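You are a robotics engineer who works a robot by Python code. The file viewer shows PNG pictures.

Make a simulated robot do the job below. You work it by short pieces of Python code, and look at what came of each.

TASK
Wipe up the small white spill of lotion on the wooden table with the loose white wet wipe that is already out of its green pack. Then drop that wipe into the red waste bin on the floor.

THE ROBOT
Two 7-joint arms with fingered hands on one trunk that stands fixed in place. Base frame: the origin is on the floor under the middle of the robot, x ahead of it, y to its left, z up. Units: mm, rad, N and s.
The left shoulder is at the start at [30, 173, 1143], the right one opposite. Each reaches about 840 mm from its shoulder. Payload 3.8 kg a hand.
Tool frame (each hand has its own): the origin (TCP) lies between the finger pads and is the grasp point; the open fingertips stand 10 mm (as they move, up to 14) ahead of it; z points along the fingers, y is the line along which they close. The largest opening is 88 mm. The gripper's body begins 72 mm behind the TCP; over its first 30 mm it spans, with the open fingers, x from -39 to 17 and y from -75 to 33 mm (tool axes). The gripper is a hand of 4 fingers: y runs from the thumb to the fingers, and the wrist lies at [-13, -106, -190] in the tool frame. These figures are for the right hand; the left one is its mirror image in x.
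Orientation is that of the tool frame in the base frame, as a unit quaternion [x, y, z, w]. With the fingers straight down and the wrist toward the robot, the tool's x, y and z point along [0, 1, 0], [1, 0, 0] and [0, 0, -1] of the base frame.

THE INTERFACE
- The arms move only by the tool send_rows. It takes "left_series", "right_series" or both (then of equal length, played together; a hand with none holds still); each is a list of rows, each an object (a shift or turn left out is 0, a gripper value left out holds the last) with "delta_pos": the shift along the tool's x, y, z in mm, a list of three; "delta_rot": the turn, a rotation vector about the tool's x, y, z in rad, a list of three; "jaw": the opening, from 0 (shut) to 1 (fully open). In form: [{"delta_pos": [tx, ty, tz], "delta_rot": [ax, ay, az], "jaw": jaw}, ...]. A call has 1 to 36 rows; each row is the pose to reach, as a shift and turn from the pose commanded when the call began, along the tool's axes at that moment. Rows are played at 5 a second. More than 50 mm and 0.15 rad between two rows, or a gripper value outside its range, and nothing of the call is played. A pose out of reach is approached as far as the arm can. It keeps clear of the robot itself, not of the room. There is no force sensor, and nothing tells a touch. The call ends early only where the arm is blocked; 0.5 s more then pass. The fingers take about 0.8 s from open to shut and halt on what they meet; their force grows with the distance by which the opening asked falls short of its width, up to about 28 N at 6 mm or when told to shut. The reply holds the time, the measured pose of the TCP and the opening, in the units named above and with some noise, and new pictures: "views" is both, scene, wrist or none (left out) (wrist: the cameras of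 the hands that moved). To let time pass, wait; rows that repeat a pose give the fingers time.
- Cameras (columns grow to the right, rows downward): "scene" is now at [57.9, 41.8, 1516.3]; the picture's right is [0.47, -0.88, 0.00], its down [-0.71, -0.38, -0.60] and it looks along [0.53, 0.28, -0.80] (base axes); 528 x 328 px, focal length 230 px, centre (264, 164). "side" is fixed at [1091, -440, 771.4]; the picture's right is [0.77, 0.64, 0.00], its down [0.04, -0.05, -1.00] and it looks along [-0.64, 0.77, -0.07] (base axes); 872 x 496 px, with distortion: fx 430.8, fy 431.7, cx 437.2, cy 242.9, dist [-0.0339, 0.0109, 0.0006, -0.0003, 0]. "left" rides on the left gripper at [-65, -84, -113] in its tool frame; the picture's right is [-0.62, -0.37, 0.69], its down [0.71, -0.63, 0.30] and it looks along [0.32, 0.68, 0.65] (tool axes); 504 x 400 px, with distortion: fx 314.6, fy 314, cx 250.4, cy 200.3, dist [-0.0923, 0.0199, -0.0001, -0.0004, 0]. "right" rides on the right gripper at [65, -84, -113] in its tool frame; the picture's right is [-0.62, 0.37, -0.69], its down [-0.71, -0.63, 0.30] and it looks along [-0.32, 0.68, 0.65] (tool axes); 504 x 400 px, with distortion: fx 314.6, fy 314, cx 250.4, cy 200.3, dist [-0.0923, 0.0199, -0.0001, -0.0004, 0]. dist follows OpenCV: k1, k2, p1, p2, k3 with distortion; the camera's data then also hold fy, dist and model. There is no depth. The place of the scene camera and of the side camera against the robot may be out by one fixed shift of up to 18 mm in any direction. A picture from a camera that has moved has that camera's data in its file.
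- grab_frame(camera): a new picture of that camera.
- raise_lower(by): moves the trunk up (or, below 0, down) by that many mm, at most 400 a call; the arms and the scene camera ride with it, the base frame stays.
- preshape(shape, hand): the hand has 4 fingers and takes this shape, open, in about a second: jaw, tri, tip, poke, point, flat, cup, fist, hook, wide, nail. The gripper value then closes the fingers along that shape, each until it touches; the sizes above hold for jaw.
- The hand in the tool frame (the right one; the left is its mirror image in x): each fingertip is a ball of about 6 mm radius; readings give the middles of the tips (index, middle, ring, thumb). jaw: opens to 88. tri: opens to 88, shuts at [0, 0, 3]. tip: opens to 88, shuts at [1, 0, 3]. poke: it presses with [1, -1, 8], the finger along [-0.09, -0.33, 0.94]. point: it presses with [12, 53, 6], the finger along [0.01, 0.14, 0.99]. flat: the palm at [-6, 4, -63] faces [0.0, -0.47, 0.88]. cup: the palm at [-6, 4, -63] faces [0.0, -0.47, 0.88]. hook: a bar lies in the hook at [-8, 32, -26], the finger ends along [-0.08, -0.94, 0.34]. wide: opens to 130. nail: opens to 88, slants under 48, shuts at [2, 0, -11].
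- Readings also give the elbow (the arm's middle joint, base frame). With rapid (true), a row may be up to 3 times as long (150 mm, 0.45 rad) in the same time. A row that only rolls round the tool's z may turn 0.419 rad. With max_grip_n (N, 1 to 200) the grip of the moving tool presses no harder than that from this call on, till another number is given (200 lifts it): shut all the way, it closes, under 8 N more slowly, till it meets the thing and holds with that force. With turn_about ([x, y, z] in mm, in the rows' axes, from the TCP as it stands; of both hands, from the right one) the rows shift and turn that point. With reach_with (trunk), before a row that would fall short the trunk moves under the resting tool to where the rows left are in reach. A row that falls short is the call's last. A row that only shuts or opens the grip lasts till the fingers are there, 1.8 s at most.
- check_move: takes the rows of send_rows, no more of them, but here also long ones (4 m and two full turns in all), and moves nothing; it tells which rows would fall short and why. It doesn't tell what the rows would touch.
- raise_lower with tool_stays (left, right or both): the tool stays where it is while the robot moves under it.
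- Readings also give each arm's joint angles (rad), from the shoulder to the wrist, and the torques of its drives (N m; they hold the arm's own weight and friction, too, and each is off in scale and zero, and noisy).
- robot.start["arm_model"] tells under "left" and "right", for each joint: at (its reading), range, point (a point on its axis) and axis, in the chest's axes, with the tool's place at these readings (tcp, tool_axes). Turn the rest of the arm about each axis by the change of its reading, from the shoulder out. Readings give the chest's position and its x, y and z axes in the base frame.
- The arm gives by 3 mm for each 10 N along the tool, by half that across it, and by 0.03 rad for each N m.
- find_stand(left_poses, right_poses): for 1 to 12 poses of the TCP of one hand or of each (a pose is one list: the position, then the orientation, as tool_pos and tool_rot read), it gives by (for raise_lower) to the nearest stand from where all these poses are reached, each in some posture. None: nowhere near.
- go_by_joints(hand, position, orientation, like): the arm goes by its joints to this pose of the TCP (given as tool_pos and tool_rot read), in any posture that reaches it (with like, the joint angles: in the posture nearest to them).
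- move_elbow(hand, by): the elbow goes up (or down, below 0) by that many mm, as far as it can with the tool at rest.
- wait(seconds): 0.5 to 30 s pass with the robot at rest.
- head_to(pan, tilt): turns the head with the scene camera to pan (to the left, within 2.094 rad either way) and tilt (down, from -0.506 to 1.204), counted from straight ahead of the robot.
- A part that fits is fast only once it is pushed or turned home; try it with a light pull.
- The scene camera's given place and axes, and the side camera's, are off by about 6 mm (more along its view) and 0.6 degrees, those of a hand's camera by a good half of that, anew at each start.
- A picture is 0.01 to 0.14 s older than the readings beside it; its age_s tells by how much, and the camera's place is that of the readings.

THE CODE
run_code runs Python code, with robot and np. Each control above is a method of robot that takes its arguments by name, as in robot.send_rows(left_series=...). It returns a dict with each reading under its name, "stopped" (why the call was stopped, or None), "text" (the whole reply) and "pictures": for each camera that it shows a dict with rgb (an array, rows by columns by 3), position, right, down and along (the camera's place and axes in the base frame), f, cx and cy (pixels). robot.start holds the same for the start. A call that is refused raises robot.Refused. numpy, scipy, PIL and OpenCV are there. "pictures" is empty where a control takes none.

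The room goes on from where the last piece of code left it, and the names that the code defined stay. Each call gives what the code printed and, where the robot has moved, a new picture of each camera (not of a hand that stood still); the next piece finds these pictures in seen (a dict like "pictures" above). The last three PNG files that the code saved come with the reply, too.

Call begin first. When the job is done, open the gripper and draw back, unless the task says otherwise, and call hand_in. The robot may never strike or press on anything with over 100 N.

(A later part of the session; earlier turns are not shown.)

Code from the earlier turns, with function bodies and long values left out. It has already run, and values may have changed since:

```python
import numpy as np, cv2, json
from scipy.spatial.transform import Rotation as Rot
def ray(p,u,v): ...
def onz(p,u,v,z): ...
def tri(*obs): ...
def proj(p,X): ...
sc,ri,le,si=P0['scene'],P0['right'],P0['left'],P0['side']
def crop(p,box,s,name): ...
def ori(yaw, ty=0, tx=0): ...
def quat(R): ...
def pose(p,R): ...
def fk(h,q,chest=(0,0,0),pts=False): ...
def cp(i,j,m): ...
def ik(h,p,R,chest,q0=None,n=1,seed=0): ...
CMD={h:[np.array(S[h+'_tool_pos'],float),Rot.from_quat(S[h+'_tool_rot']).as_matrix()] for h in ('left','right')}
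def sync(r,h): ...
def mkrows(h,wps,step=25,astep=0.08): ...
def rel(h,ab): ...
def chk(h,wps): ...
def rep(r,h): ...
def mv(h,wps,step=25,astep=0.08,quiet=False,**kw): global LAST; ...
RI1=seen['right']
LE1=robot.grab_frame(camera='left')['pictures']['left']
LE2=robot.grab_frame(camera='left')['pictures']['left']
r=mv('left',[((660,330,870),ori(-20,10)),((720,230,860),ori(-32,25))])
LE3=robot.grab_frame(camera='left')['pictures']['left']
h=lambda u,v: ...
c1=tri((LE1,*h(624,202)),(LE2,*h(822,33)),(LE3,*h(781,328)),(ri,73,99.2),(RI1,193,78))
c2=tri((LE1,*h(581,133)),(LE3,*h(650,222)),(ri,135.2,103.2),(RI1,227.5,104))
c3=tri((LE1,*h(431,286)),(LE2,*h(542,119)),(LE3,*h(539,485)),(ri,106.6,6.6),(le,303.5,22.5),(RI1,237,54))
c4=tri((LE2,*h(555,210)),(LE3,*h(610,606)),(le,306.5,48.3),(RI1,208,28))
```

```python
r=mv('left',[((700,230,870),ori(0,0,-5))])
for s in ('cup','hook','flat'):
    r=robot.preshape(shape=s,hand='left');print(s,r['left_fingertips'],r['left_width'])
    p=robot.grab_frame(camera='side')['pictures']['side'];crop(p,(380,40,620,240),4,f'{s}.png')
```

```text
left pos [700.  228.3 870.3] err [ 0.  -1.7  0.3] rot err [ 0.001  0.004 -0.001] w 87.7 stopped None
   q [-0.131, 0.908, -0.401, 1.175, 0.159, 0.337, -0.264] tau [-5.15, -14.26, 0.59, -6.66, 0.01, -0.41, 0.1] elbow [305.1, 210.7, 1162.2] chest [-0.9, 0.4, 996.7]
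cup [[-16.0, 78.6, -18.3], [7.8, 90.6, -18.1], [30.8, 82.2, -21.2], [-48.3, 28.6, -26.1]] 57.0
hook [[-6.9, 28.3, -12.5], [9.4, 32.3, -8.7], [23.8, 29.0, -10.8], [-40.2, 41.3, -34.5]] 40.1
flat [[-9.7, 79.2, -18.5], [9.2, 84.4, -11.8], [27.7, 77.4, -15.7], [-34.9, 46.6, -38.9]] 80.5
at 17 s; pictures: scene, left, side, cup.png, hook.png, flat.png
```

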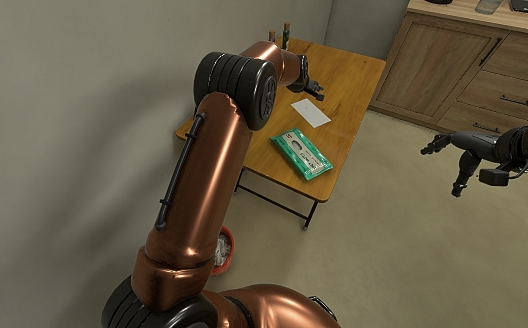

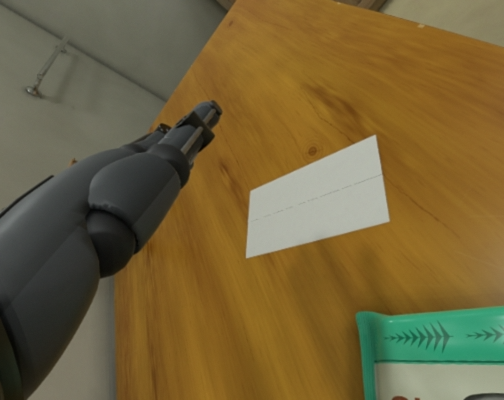

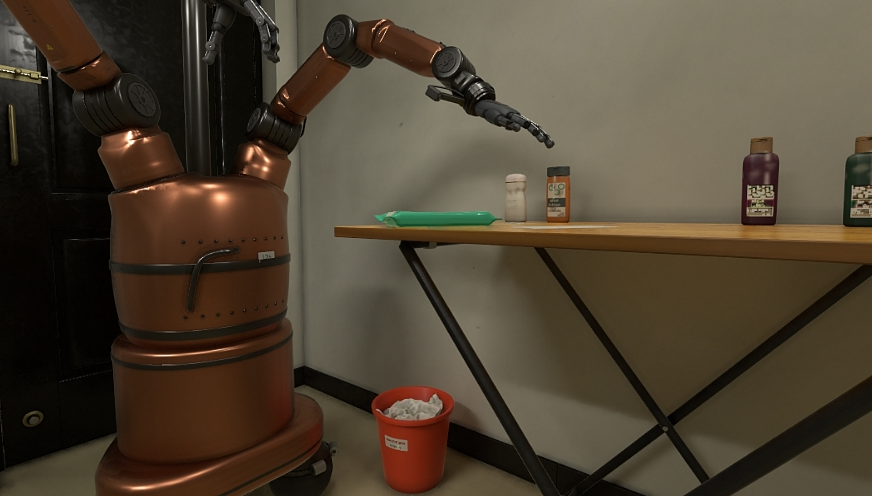

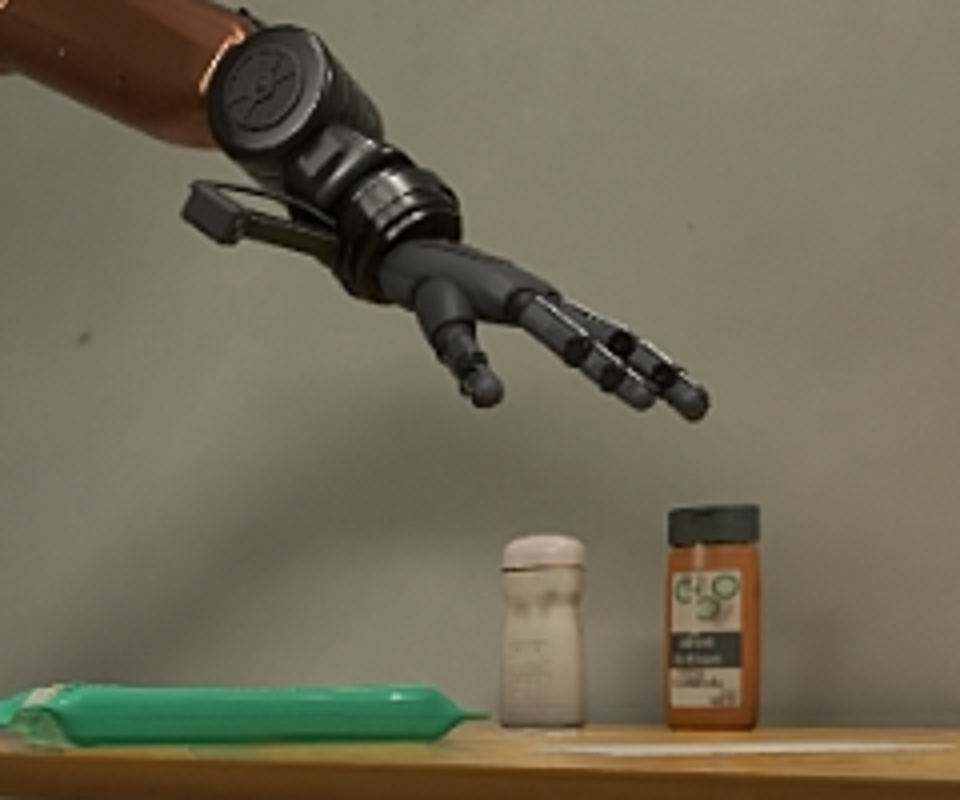

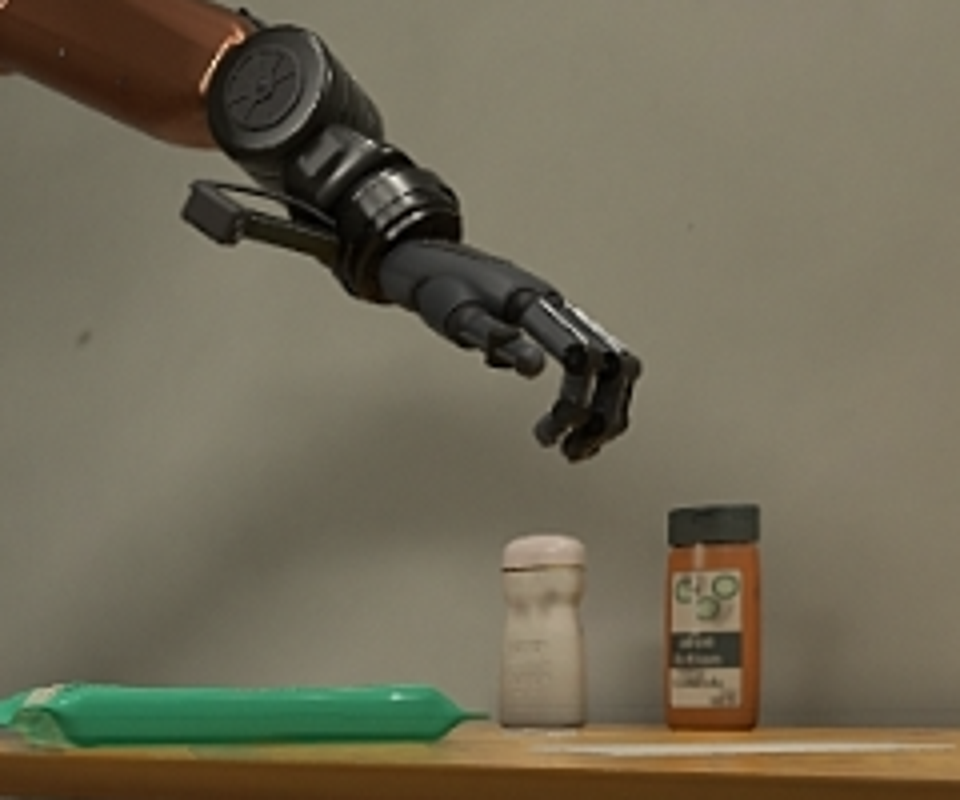

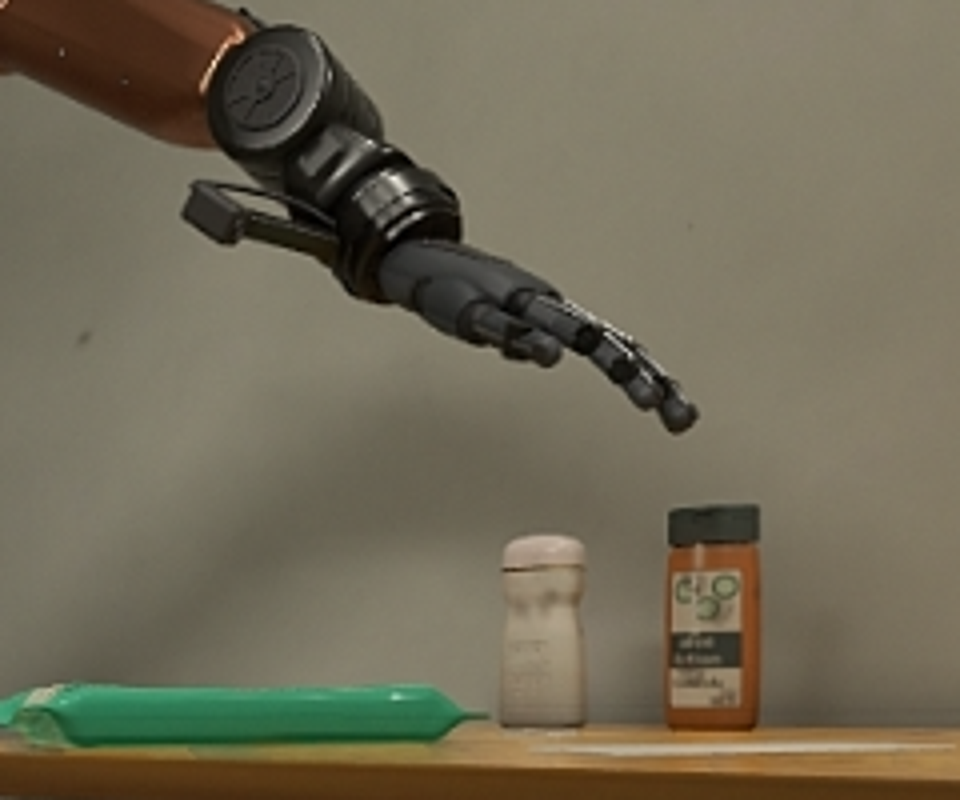

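```python
r=robot.preshape(shape='cup',hand='left');print(r['left_fingertips'])
Sx=np.array([.527,.85,0]);Tx=np.array([.85,-.527,0])
def st(s,t,z): return Sx*s+Tx*t+np.array([0,0,z])
CT=np.array([7.5,84,-19.0])
Rc=ori(5,-3,0)
def cupp(s,t,z,R=None):
    R=Rc if R is None else R
    return (st(s,t,z)-R@CT,R)
def tips(r,h='left'):
    R=Rot.from_quat(r[h+'_tool_rot']).as_matrix();return (np.array(r[h+'_tool_pos'])+np.array(r[h+'_fingertips'])@R.T).round(1)
print('bottle',onz(LE2,*h(440,725),750),onz(LE2,*h(455,670),750),onz(LE1,*h(415,750),750))
print(chk('left',[cupp(625,566,800),cupp(625,566,755),cupp(630,535,755),cupp(685,520,755),cupp(685,420,755),cupp(685,325,755)]))
```

```text
[[-15.4, 80.2, -20.7], [7.8, 89.6, -17.1], [32.0, 84.1, -22.9], [-44.3, 35.9, -30.9]]
bottle [651.6887649 557.0509737 750.       ] [667.18855713 533.07493268 750.        ] [684.81392953 527.40867723 750.        ]
every row is in reach
left fingertips at the last pose, as now bent (base frame): [[636.0, 388.0, 759.0], [643.0, 411.0, 754.0], [635.0, 435.0, 758.0], [594.0, 355.0, 770.0]]
at 18 s; pictures: scene, left, side
```

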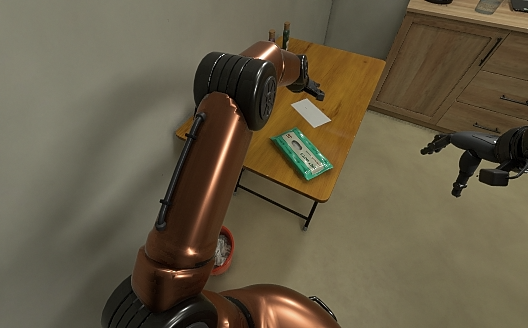

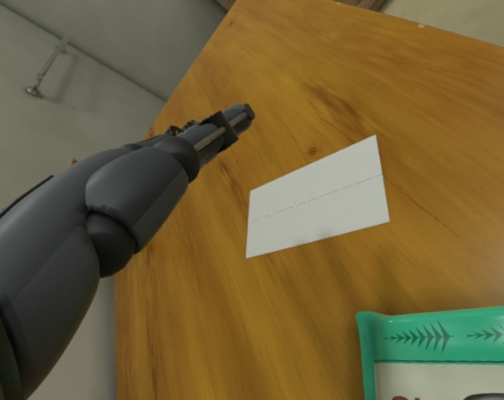

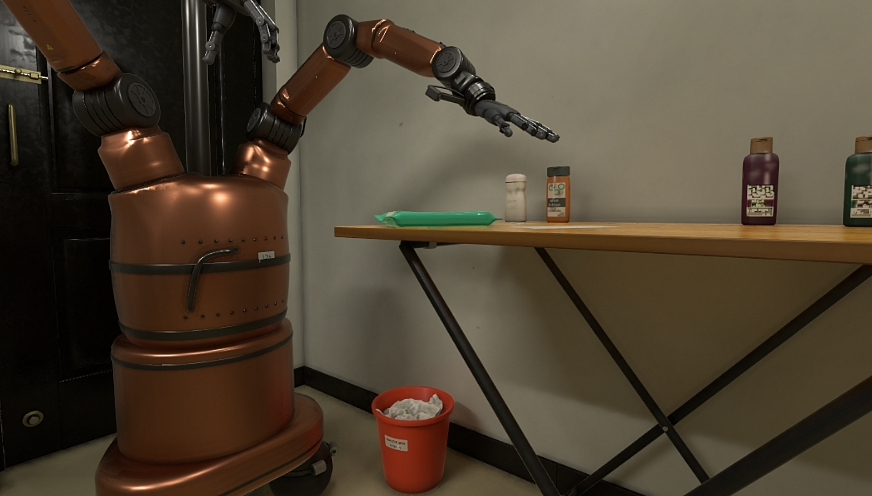

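```python
r=mv('left',[cupp(625,566,820),cupp(625,566,774)],step=15)
r=robot.wait(seconds=0.5);rep(r,'left');print(r['left_fingertips']);print(tips(r))
def look(cams=('left','side','right'),sidebox=(400,130,640,260)):
    out={}
    for c in cams:
        p=robot.grab_frame(camera=c)['pictures'][c];out[c]=p
        if c=='side':crop(p,sidebox,4,'v_side.png')
        elif c=='right':crop(p,(60,0,330,170),4,'v_right.png')
        elif c=='scene':crop(p,(170,50,370,200),5,'v_scene.png')
        else:crop(p,(0,0,504,400),2,'v_left.png')
    return out
V=look()
```

```text
left pos [727.7 217.9 757.3] err [0.2 0.7 1.9] rot err [-0.     0.004  0.002] w 57.8 stopped None
   q [-0.042, 1.243, -0.419, 0.846, 0.202, 0.408, -0.129] tau [-5.64, -17.02, 0.44, -6.08, 0.04, -0.57, 0.06] elbow [346.7, 198.6, 1065.2] chest [-0.9, 0.4, 996.7]
left pos [727.5 218.  757.5] err [-0.   0.8  2.1] rot err [-0.     0.004  0.002] w 57.8 stopped None
   q [-0.044, 1.243, -0.419, 0.846, 0.202, 0.408, -0.129] tau [-5.8, -16.77, 0.24, -6.34, 0.02, -0.47, 0.09] elbow [346.0, 200.4, 1066.4] chest [-1.0, 0.4, 996.7]
[[-16.1, 80.3, -22.1], [7.8, 89.6, -17.1], [32.0, 84.1, -22.9], [-44.7, 34.2, -29.0]]
[[808.9 210.3 780.1]
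 [816.  234.6 773.8]
 [808.4 258.5 778.4]
 [765.5 178.1 788.7]]
at 21 s; pictures: scene, left, side, v_left.png, v_side.png, v_right.png
```

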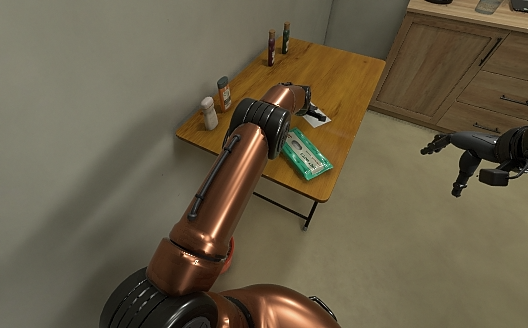

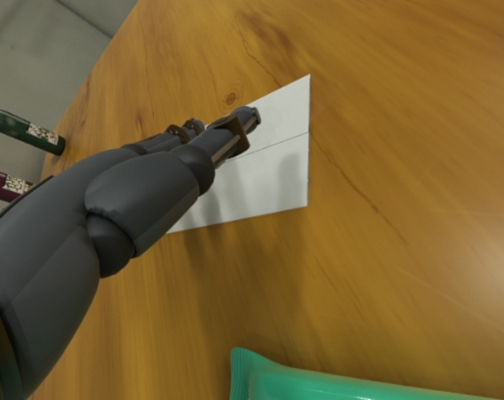

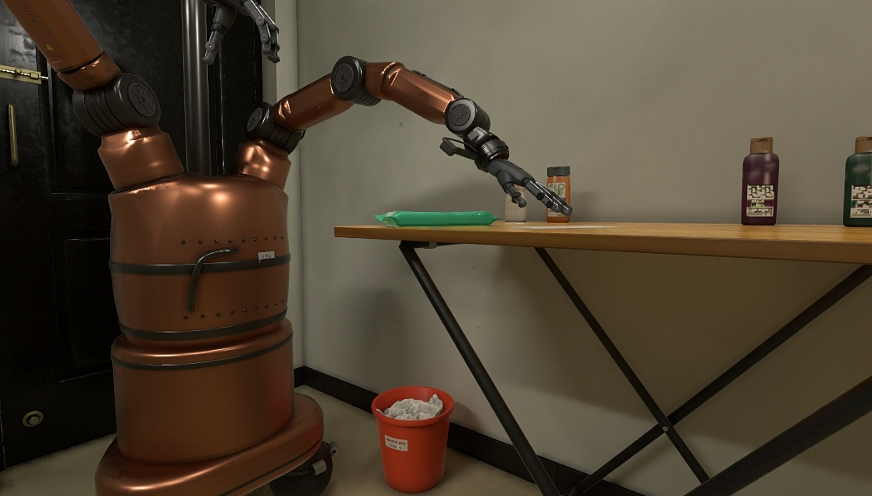

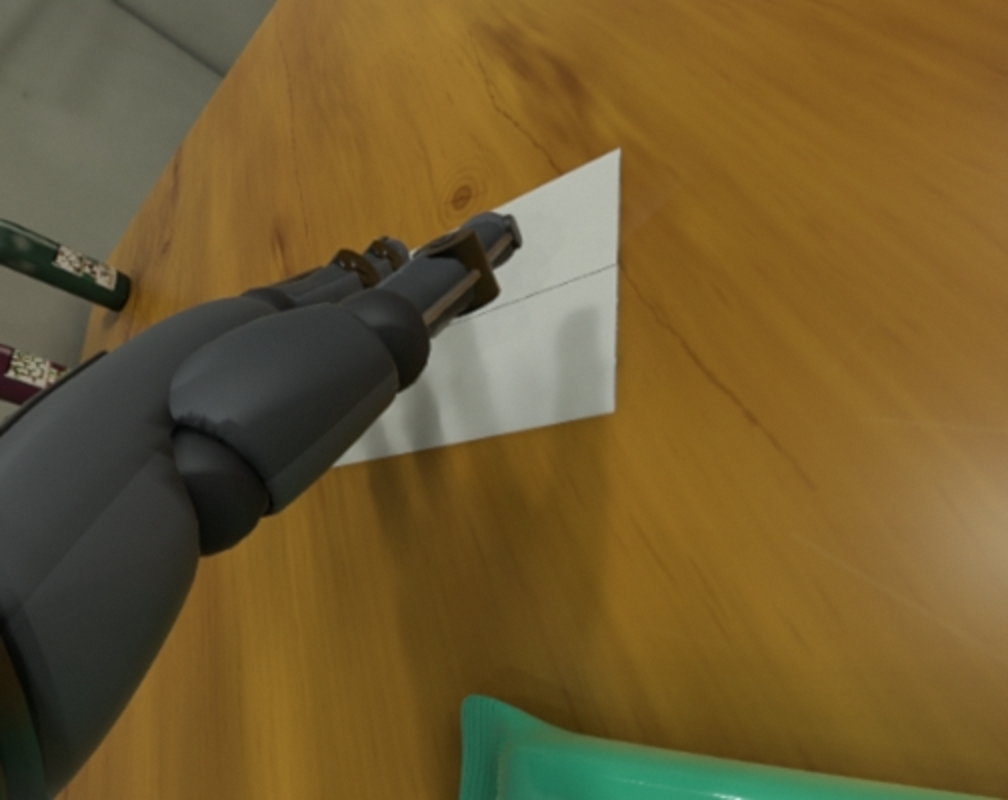

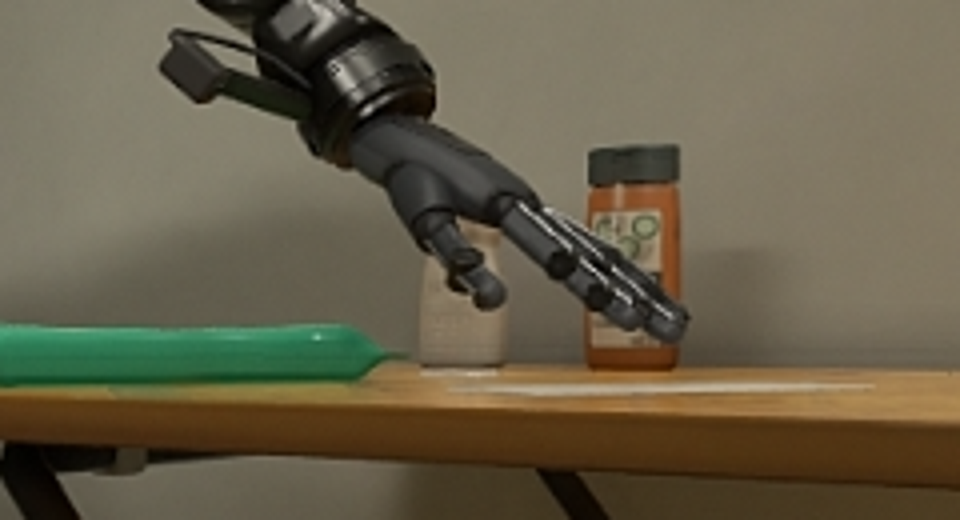

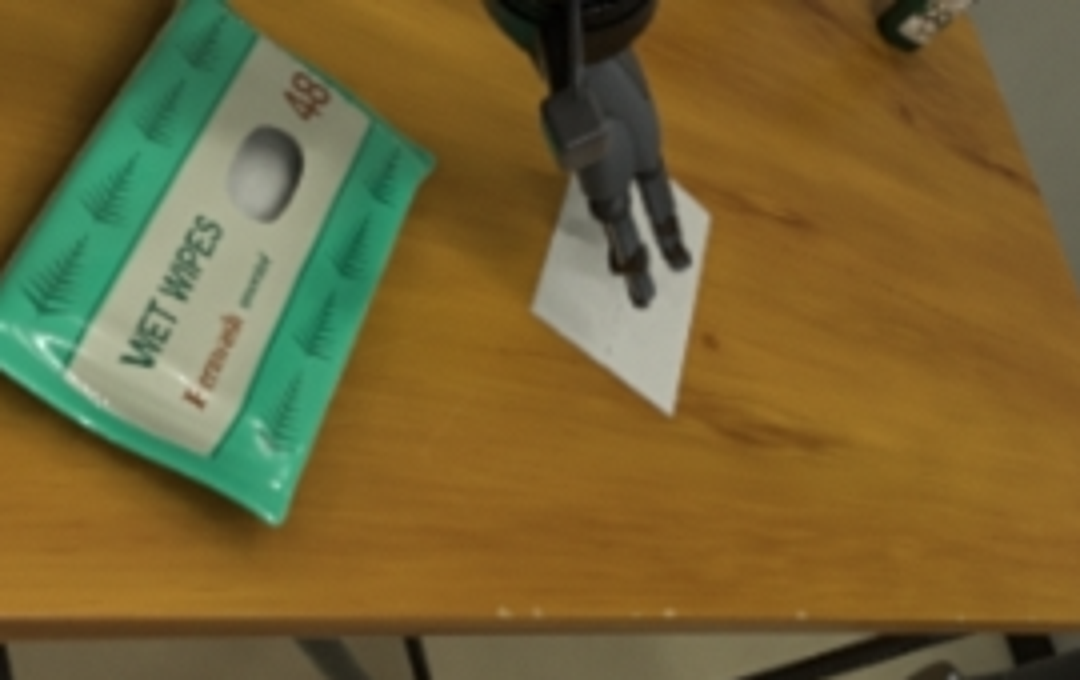

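```python
def line(r):
    p=np.array(r['left_tool_pos']);print('err',(p-CMD['left'][0]).round(1),'tipz',tips(r)[:,2],'loc',[t[2] for t in r['left_fingertips']],'tau',r['left_joint torques'],r['stopped'])
for z in (764,761,759,757,755,753,751):
    r=mv('left',[cupp(625,566,z)],step=5,quiet=True);print(z,end=' ');line(r)
    if r['stopped'] or r['left_joint torques'][1]>-12:break
V=look()
```

```text
764 err [ 0.8 -0.2 -0.8] tipz [767.2 760.9 765.5 775.8] loc [-22.1, -17.1, -22.9, -29.0] tau [-5.83, -17.01, 0.49, -6.38, 0.05, -0.52, 0.05] None
761 err [-0.1 -1.6 -0.7] tipz [764.3 758.  762.6 772.9] loc [-22.1, -17.1, -22.9, -29.0] tau [-5.68, -16.71, 0.4, -6.55, 0.04, -0.55, 0.08] None
759 err [-0.5 -0.5  0.6] tipz [763.6 757.3 761.9 772.2] loc [-22.1, -17.1, -22.9, -29.0] tau [-5.68, -16.62, 0.41, -6.51, 0.03, -0.56, 0.09] None
757 err [0.7 0.5 0.6] tipz [761.8 755.6 760.1 770.3] loc [-22.1, -17.1, -22.9, -29.0] tau [-5.38, -16.12, 0.44, -5.68, 0.03, -0.44, 0.06] None
755 err [-0.5  0.7  1.1] tipz [760.3 757.3 758.7 768.7] loc [-22.1, -20.3, -22.9, -29.0] tau [-5.46, -15.94, 0.2, -6.28, 0.02, -0.28, 0.13] None
753 err [1.1 0.7 1.2] tipz [758.1 756.9 757.1 766.9] loc [-21.6, -21.5, -22.9, -29.0] tau [-5.24, -15.57, 0.35, -5.94, 0.01, -0.26, 0.09] None
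751 err [0.8 1.2 1.1] tipz [756.1 756.3 755.4 764.9] loc [-21.6, -22.9, -23.3, -29.0] tau [-5.53, -15.61, 0.54, -4.99, 0.03, -0.1, 0.06] None
at 25 s; pictures: scene, left, side, v_left.png, v_side.png, v_right.png
```

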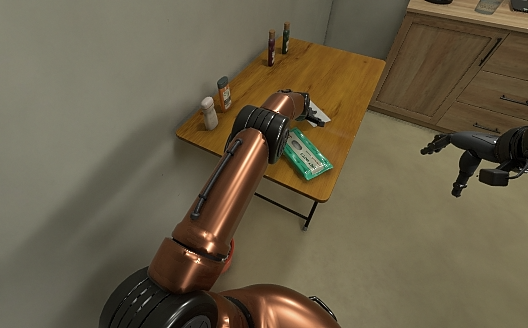

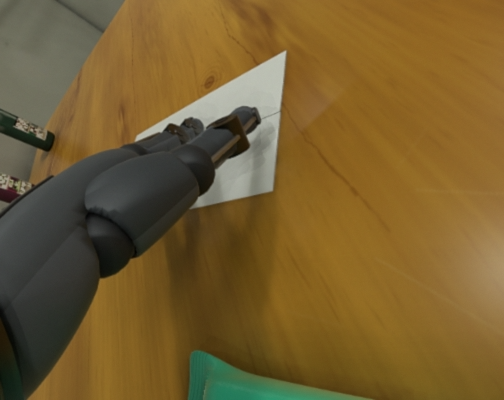

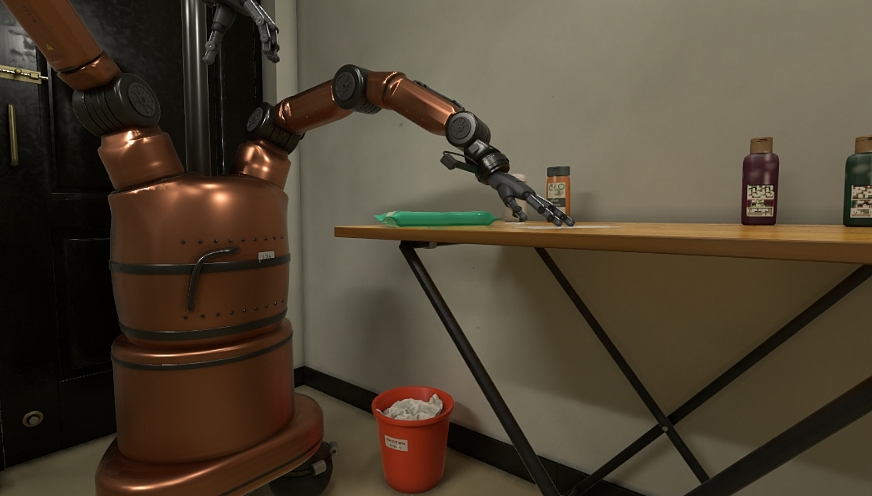

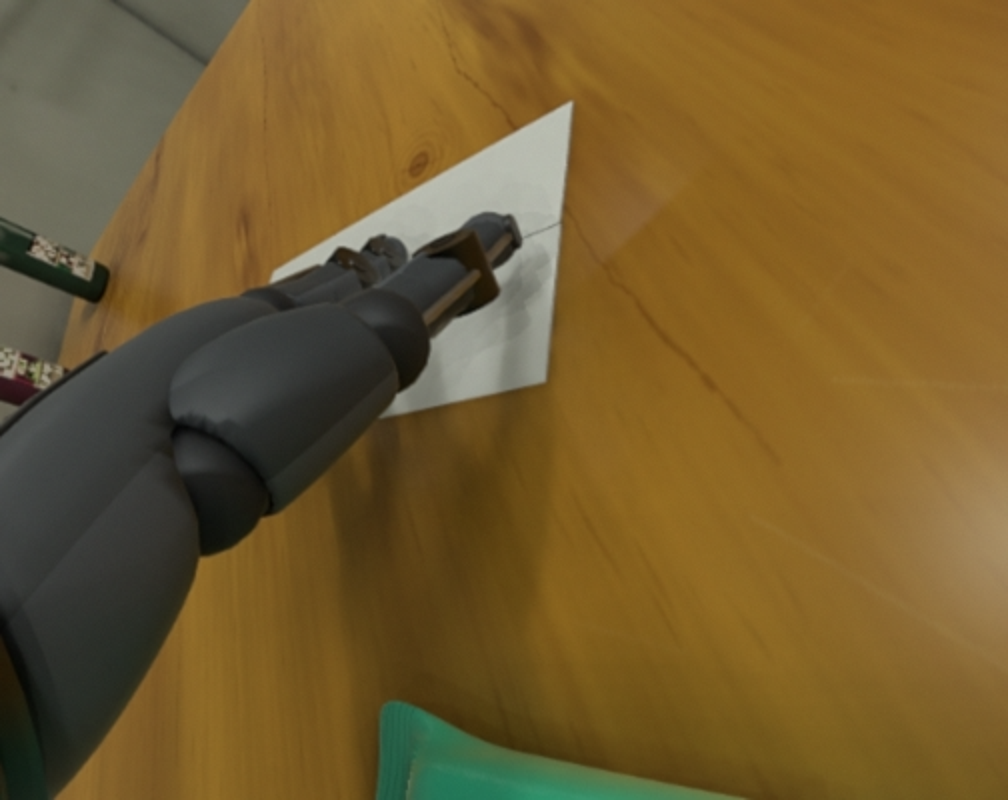

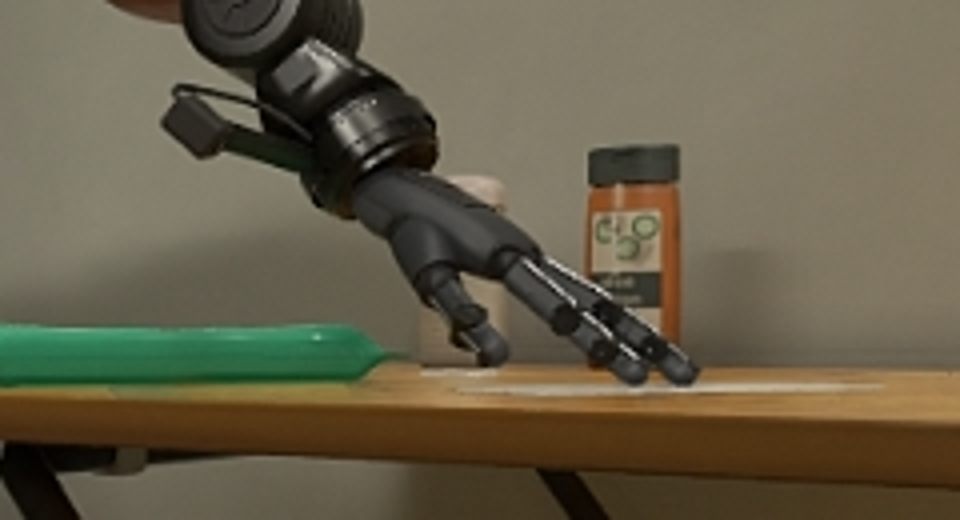

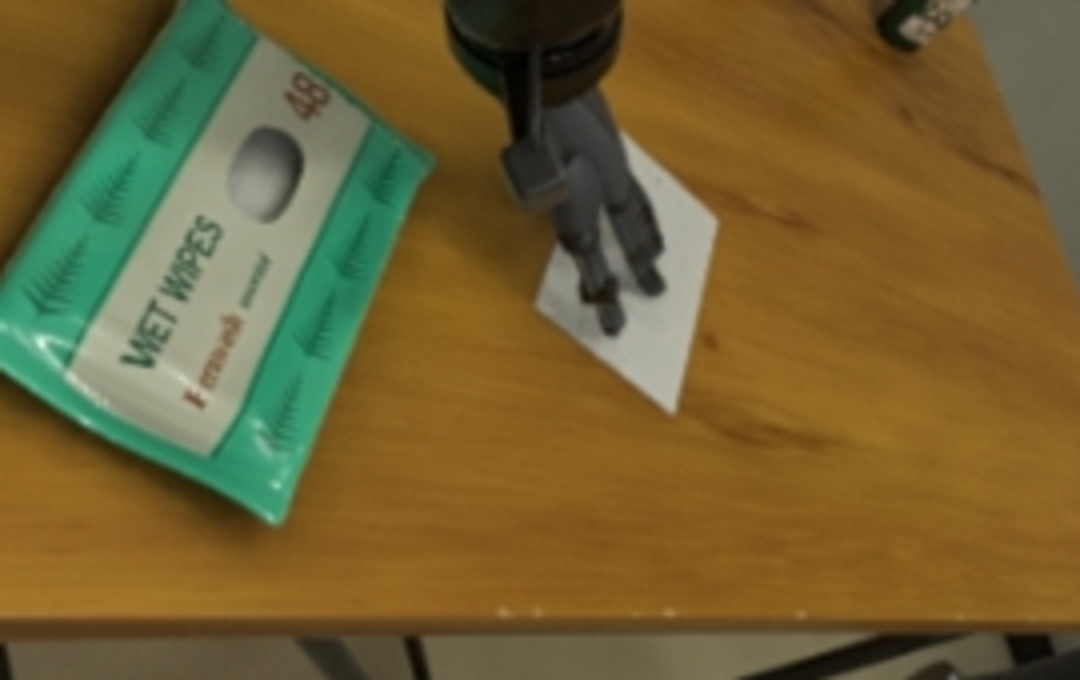

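```python
r=mv('left',[cupp(625,566,749)],step=5,quiet=True);line(r)
r=mv('left',[cupp(635,538,749)],step=5,quiet=True);line(r)
V=look()
```

```text
err [ 2.3 -0.1  3.4] tipz [757.  756.  756.7 765.4] loc [-21.6, -21.7, -23.6, -29.0] tau [-5.02, -14.41, 0.44, -4.43, -0.01, 0.09, 0.06] None
err [ 2.8 -1.5  4.1] tipz [759.7 755.5 757.8 766.3] loc [-23.1, -19.9, -23.6, -29.0] tau [-3.63, -13.3, 0.29, -3.3, -0.11, 0.51, 0.09] None
at 27 s; pictures: scene, left, side, v_left.png, v_side.png, v_right.png
```

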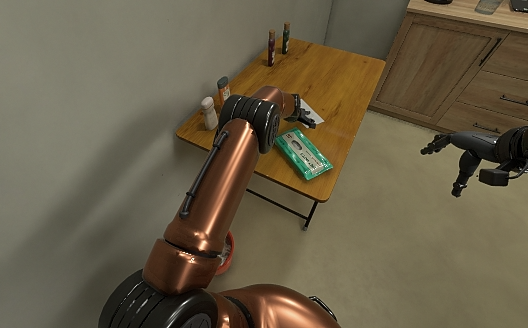

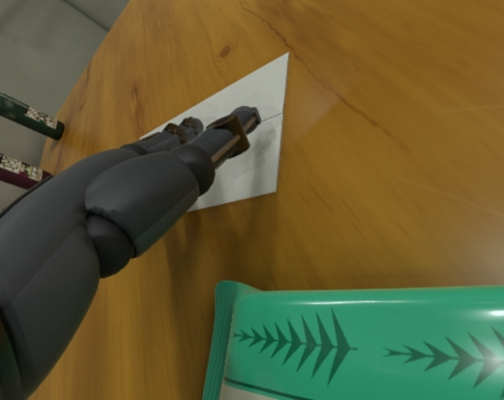

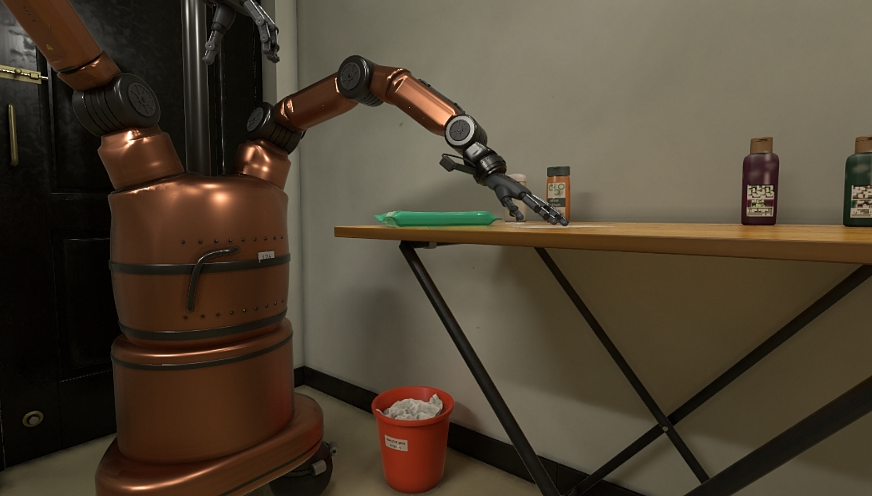

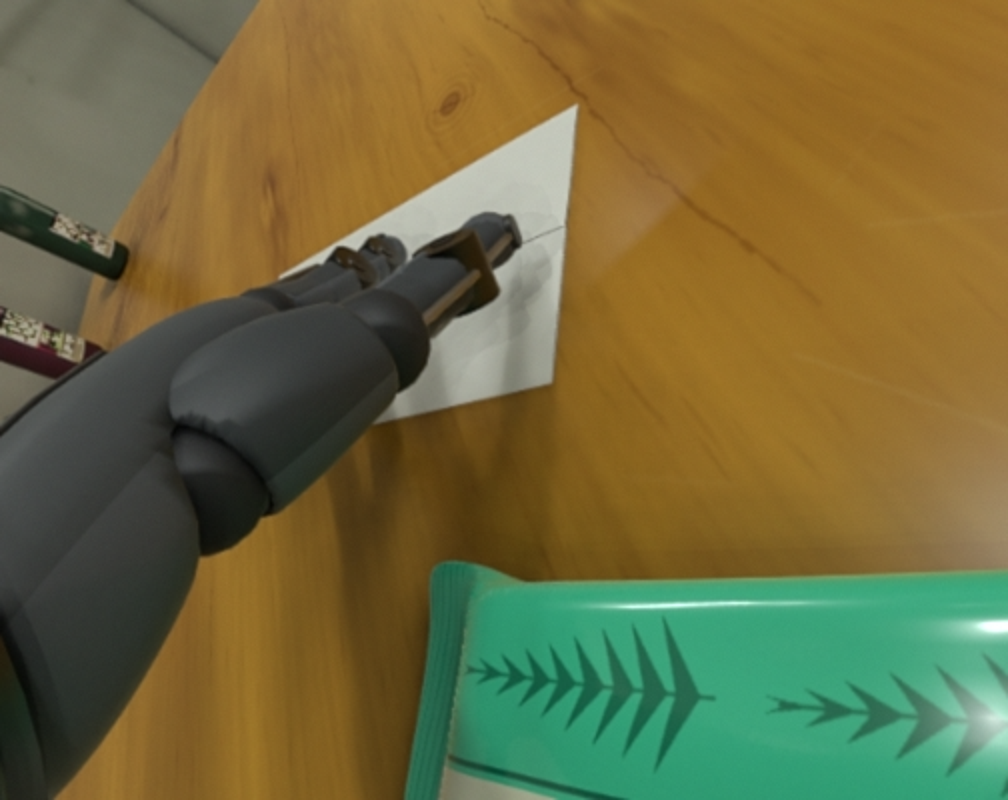

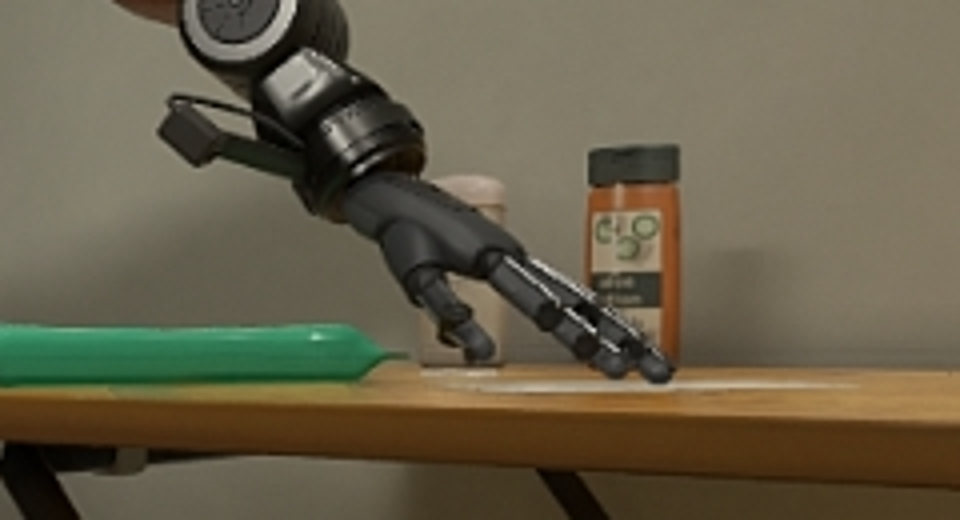

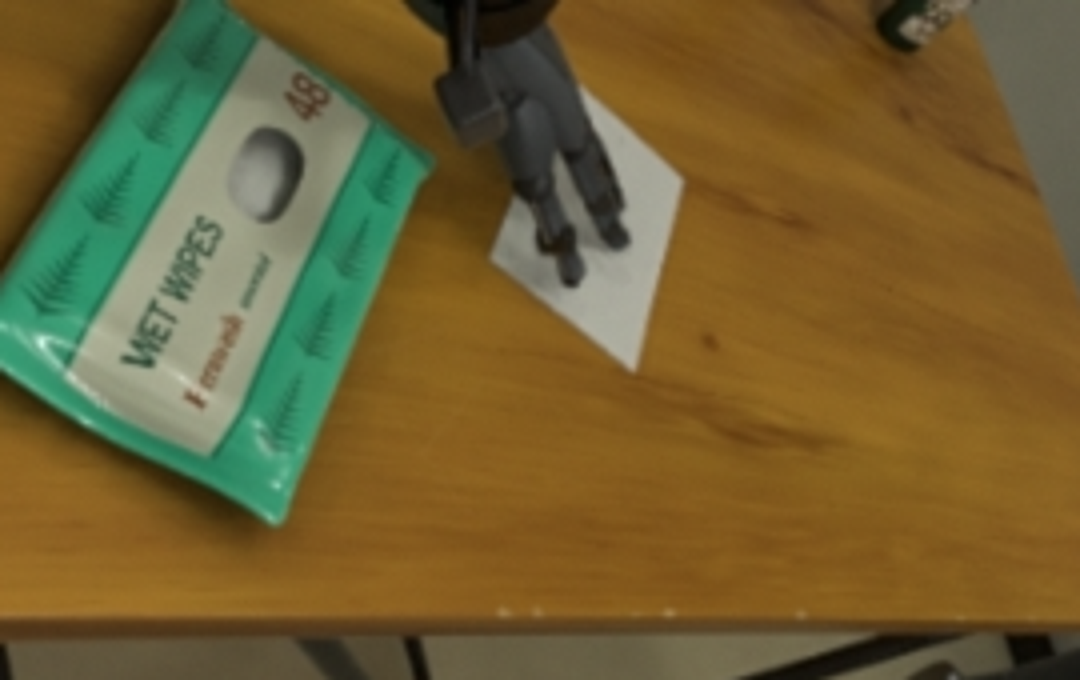

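```python
r=mv('left',[cupp(683,520,749)],step=6,quiet=True);line(r)
p=robot.grab_frame(camera='left')['pictures']['left'];crop(p,(0,0,504,400),2,'a.png')
r=mv('left',[cupp(683,480,749)],step=6,quiet=True);line(r)
V=look(('left','right'))
```

```text
err [ 2.  -0.5  4.4] tipz [760.3 756.1 758.4 766.7] loc [-23.1, -19.9, -23.6, -29.0] tau [-2.99, -12.67, -0.25, -3.83, -0.17, 0.54, 0.2] None
err [ 1.2 -1.6  5.2] tipz [760.8 756.8 758.9 767.4] loc [-23.1, -20.1, -23.6, -29.0] tau [-3.24, -12.79, 0.67, -3.29, -0.09, 0.44, 0.09] None
at 32 s; pictures: scene, left, side, a.png, v_left.png, v_right.png
```

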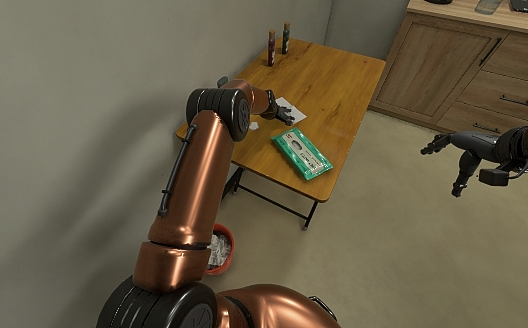

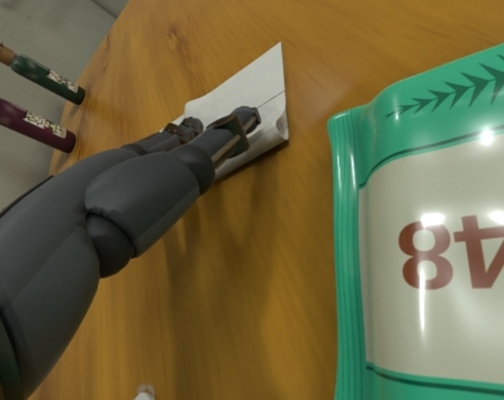

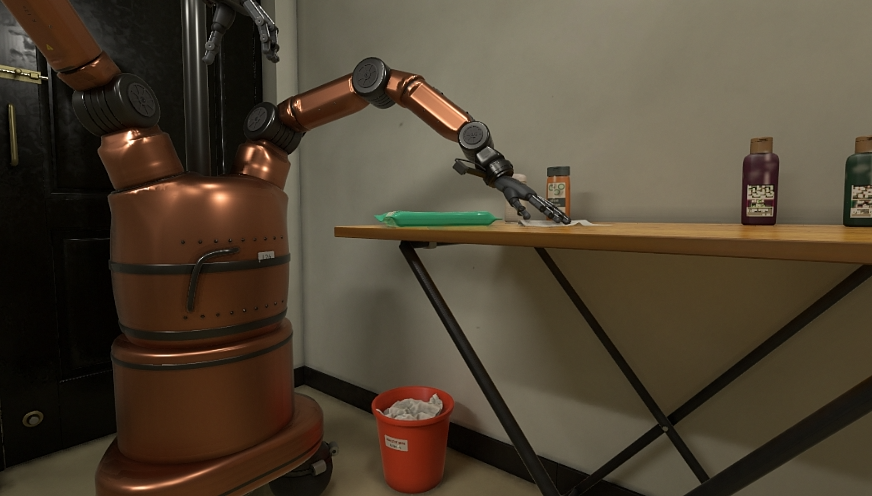

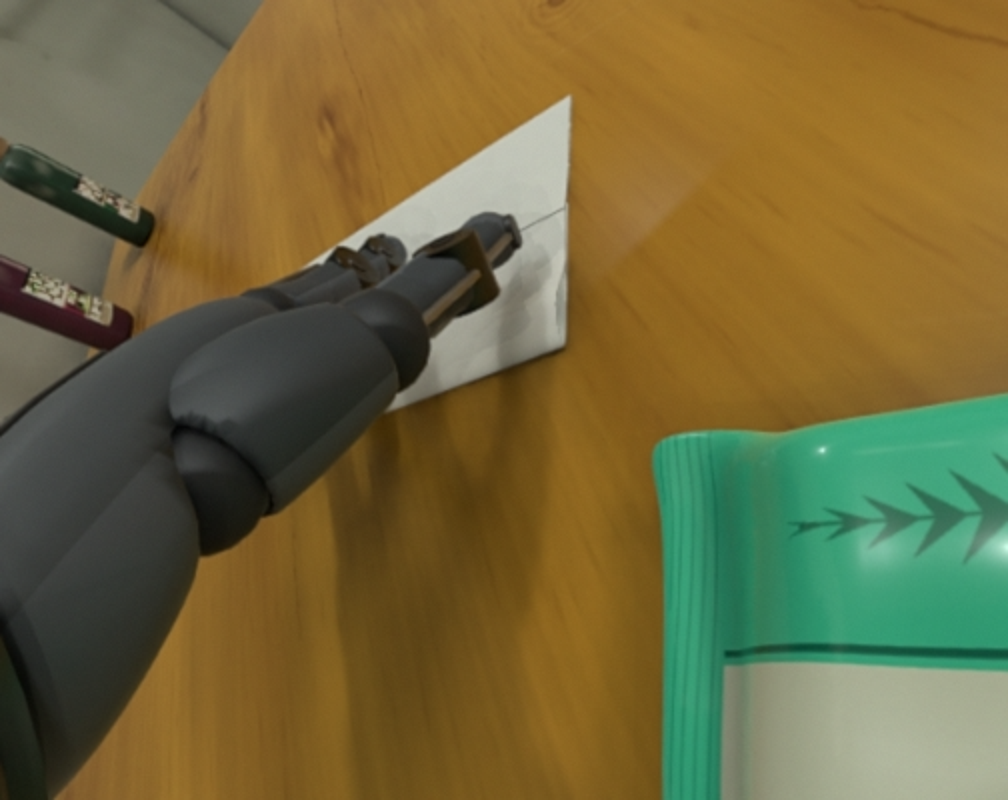

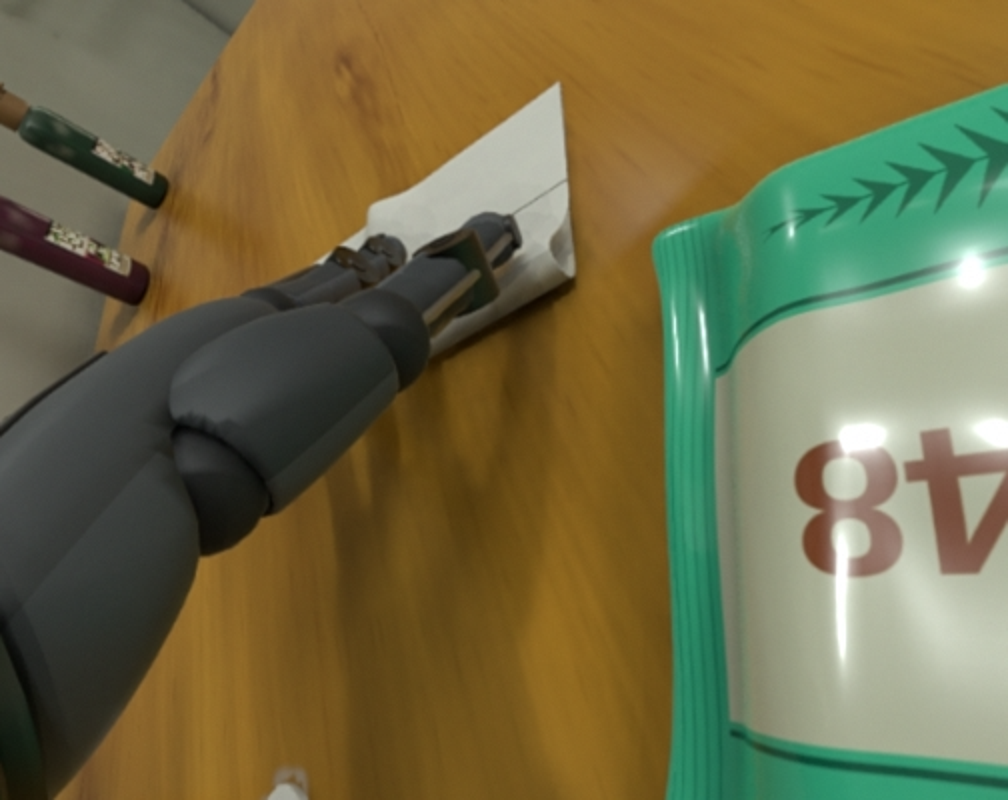

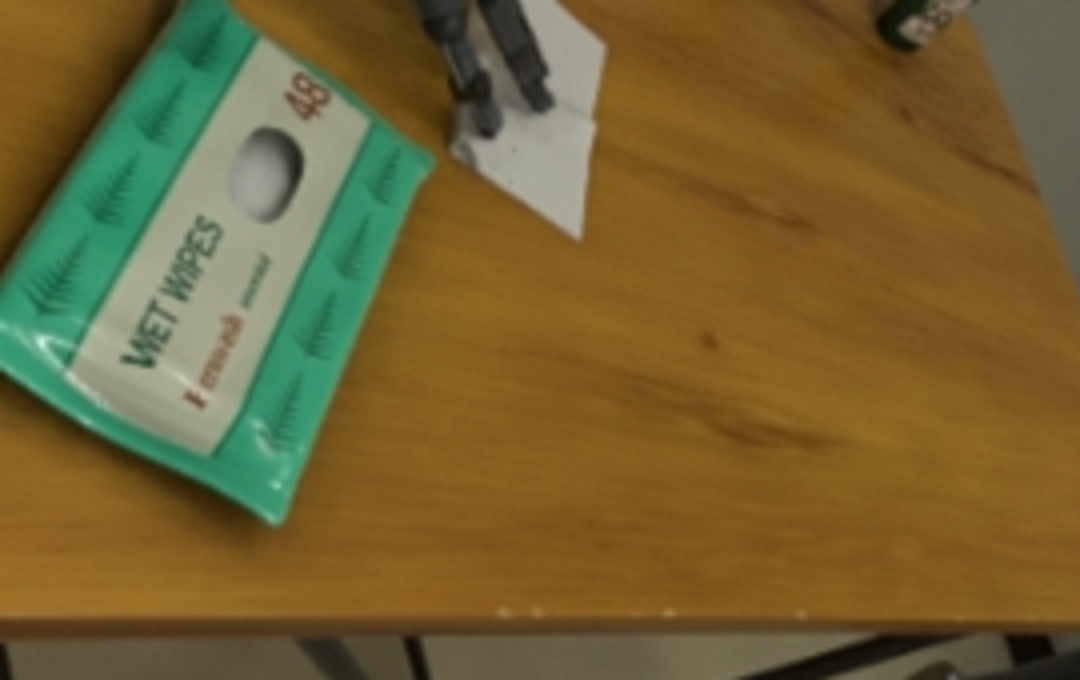

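```python
def campose(h,p,R):
    sg=1 if h=='right' else -1
    return dict(position=np.array(p)+R@np.array([65*sg,-84,-113]),right=R@np.array([-.62,.37*sg,-.69*sg]),down=R@np.array([-.71*sg,-.63,.30]),along=R@np.array([-.32*sg,.68,.65]),f=314.6,fy=314,cx=250.4,cy=200.3,dist=ri['dist'])
for p,y in (((520,60,930),60),((560,80,930),70),((560,120,920),75),((600,120,920),85),((520,100,930),50)):
    R=ori(y);c=campose('right',p,R)
    print(p,y,c['position'].round(),proj(c,[(637,392,750),(750,330,750),(560,400,750)]).round().tolist(),chk('right',[(p,R)])[:230])
```

```text
(520, 60, 930) 60 [ 422.   20. 1043.] [[223.0, 83.0], [273.0, 145.0], [182.0, 52.0]] every row is in reach
right fingertips at the last pose, as now bent (base frame): [[541.0, 104.0, 930.0], [553.0, 98.0, 929.0], [565.0, 91.0, 932.0], [496.0, 16.0, 931.0]]
(560, 80, 930) 70 [ 470.   23. 1043.] [[228.0, 105.0], [274.0, 174.0], [189.0, 69.0]] right hand would fall short: row 1 (row 1: joint 7 at its end (1 is at the shoulder); short by 109.0 mm and 0.279 rad; another posture of the arm reaches the last pose; with reach_with the robot looks for a place from which the ro
(560, 120, 920) 75 [ 475.   56. 1033.] [[239.0, 134.0], [283.0, 208.0], [200.0, 95.0]] right hand would fall short: row 1 (row 1: joint 7 at its end (1 is at the shoulder); short by 134.0 mm and 0.332 rad; another posture of the arm reaches the last pose; with reach_with the robot looks for a place from which the ro
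(600, 120, 920) 85 [ 528.   42. 1033.] [[240.0, 141.0], [278.0, 222.0], [206.0, 98.0]] right hand would fall short: row 1 (row 1: joint 7 at its end (1 is at the shoulder); short by 193.0 mm and 0.576 rad; another posture of the arm reaches the last pose; with reach_with the robot looks for a place from which the ro
(520, 100, 930) 50 [ 416.   77. 1043.] [[193.0, 76.0], [255.0, 136.0], [144.0, 48.0]] every row is in reach
right fingertips at the last pose, as now bent (base frame): [[548.0, 140.0, 930.0], [560.0, 132.0, 929.0], [570.0, 123.0, 932.0], [488.0, 61.0, 931.0]]
at 32 s; pictures: scene, side
```

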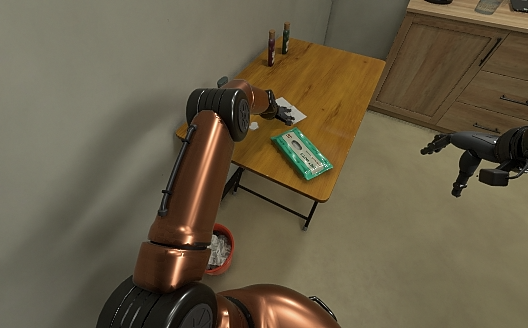

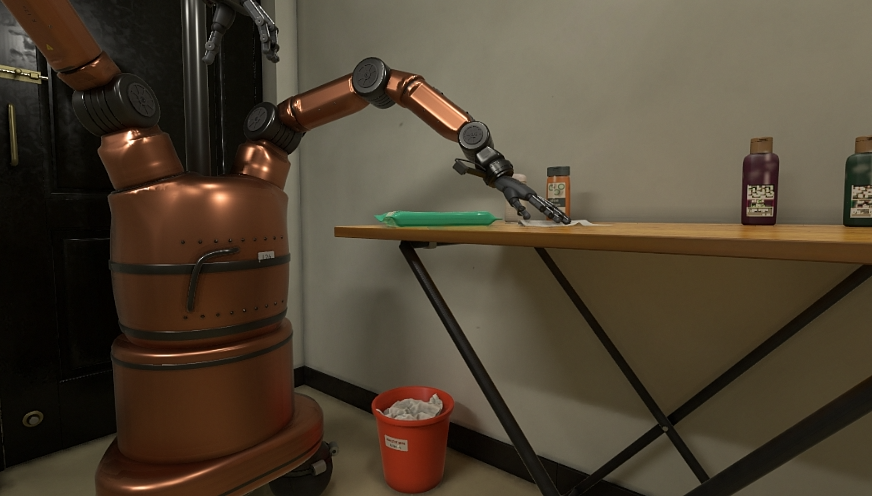

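```python
wp=[((560,-30,950),ori(45)),((610,90,910),ori(58))]
t=chk('right',wp);print(t)
if t.startswith('every'):
    r=mv('right',wp);line2=r['left_tool_pos'];print(line2,CMD['left'][0])
def look(cams=('left','right'),rbox=(110,10,360,200),sidebox=(400,130,640,260)):
    out={}
    for c in cams:
        p=robot.grab_frame(camera=c)['pictures'][c];out[c]=p
        if c=='side':crop(p,sidebox,4,'v_side.png')
        elif c=='right':crop(p,rbox,4,'v_right.png')
        elif c=='scene':crop(p,(170,50,370,200),5,'v_scene.png')
        else:crop(p,(0,0,504,400),2,'v_left.png')
    return out
V=look(('right',))
```

```text
right hand would fall short: row 2 (row 2: joint 7 at its end (1 is at the shoulder); short by 90.0 mm and 0.157 rad; another posture of the arm reaches the last pose; with reach_with the robot looks for a place from which the rows are in reach)
right fingertips at the last pose, as now bent (base frame): [[632.0, 134.0, 910.0], [645.0, 127.0, 909.0], [657.0, 120.0, 912.0], [584.0, 47.0, 911.0]]
at 32 s; pictures: scene, side, v_right.png
```

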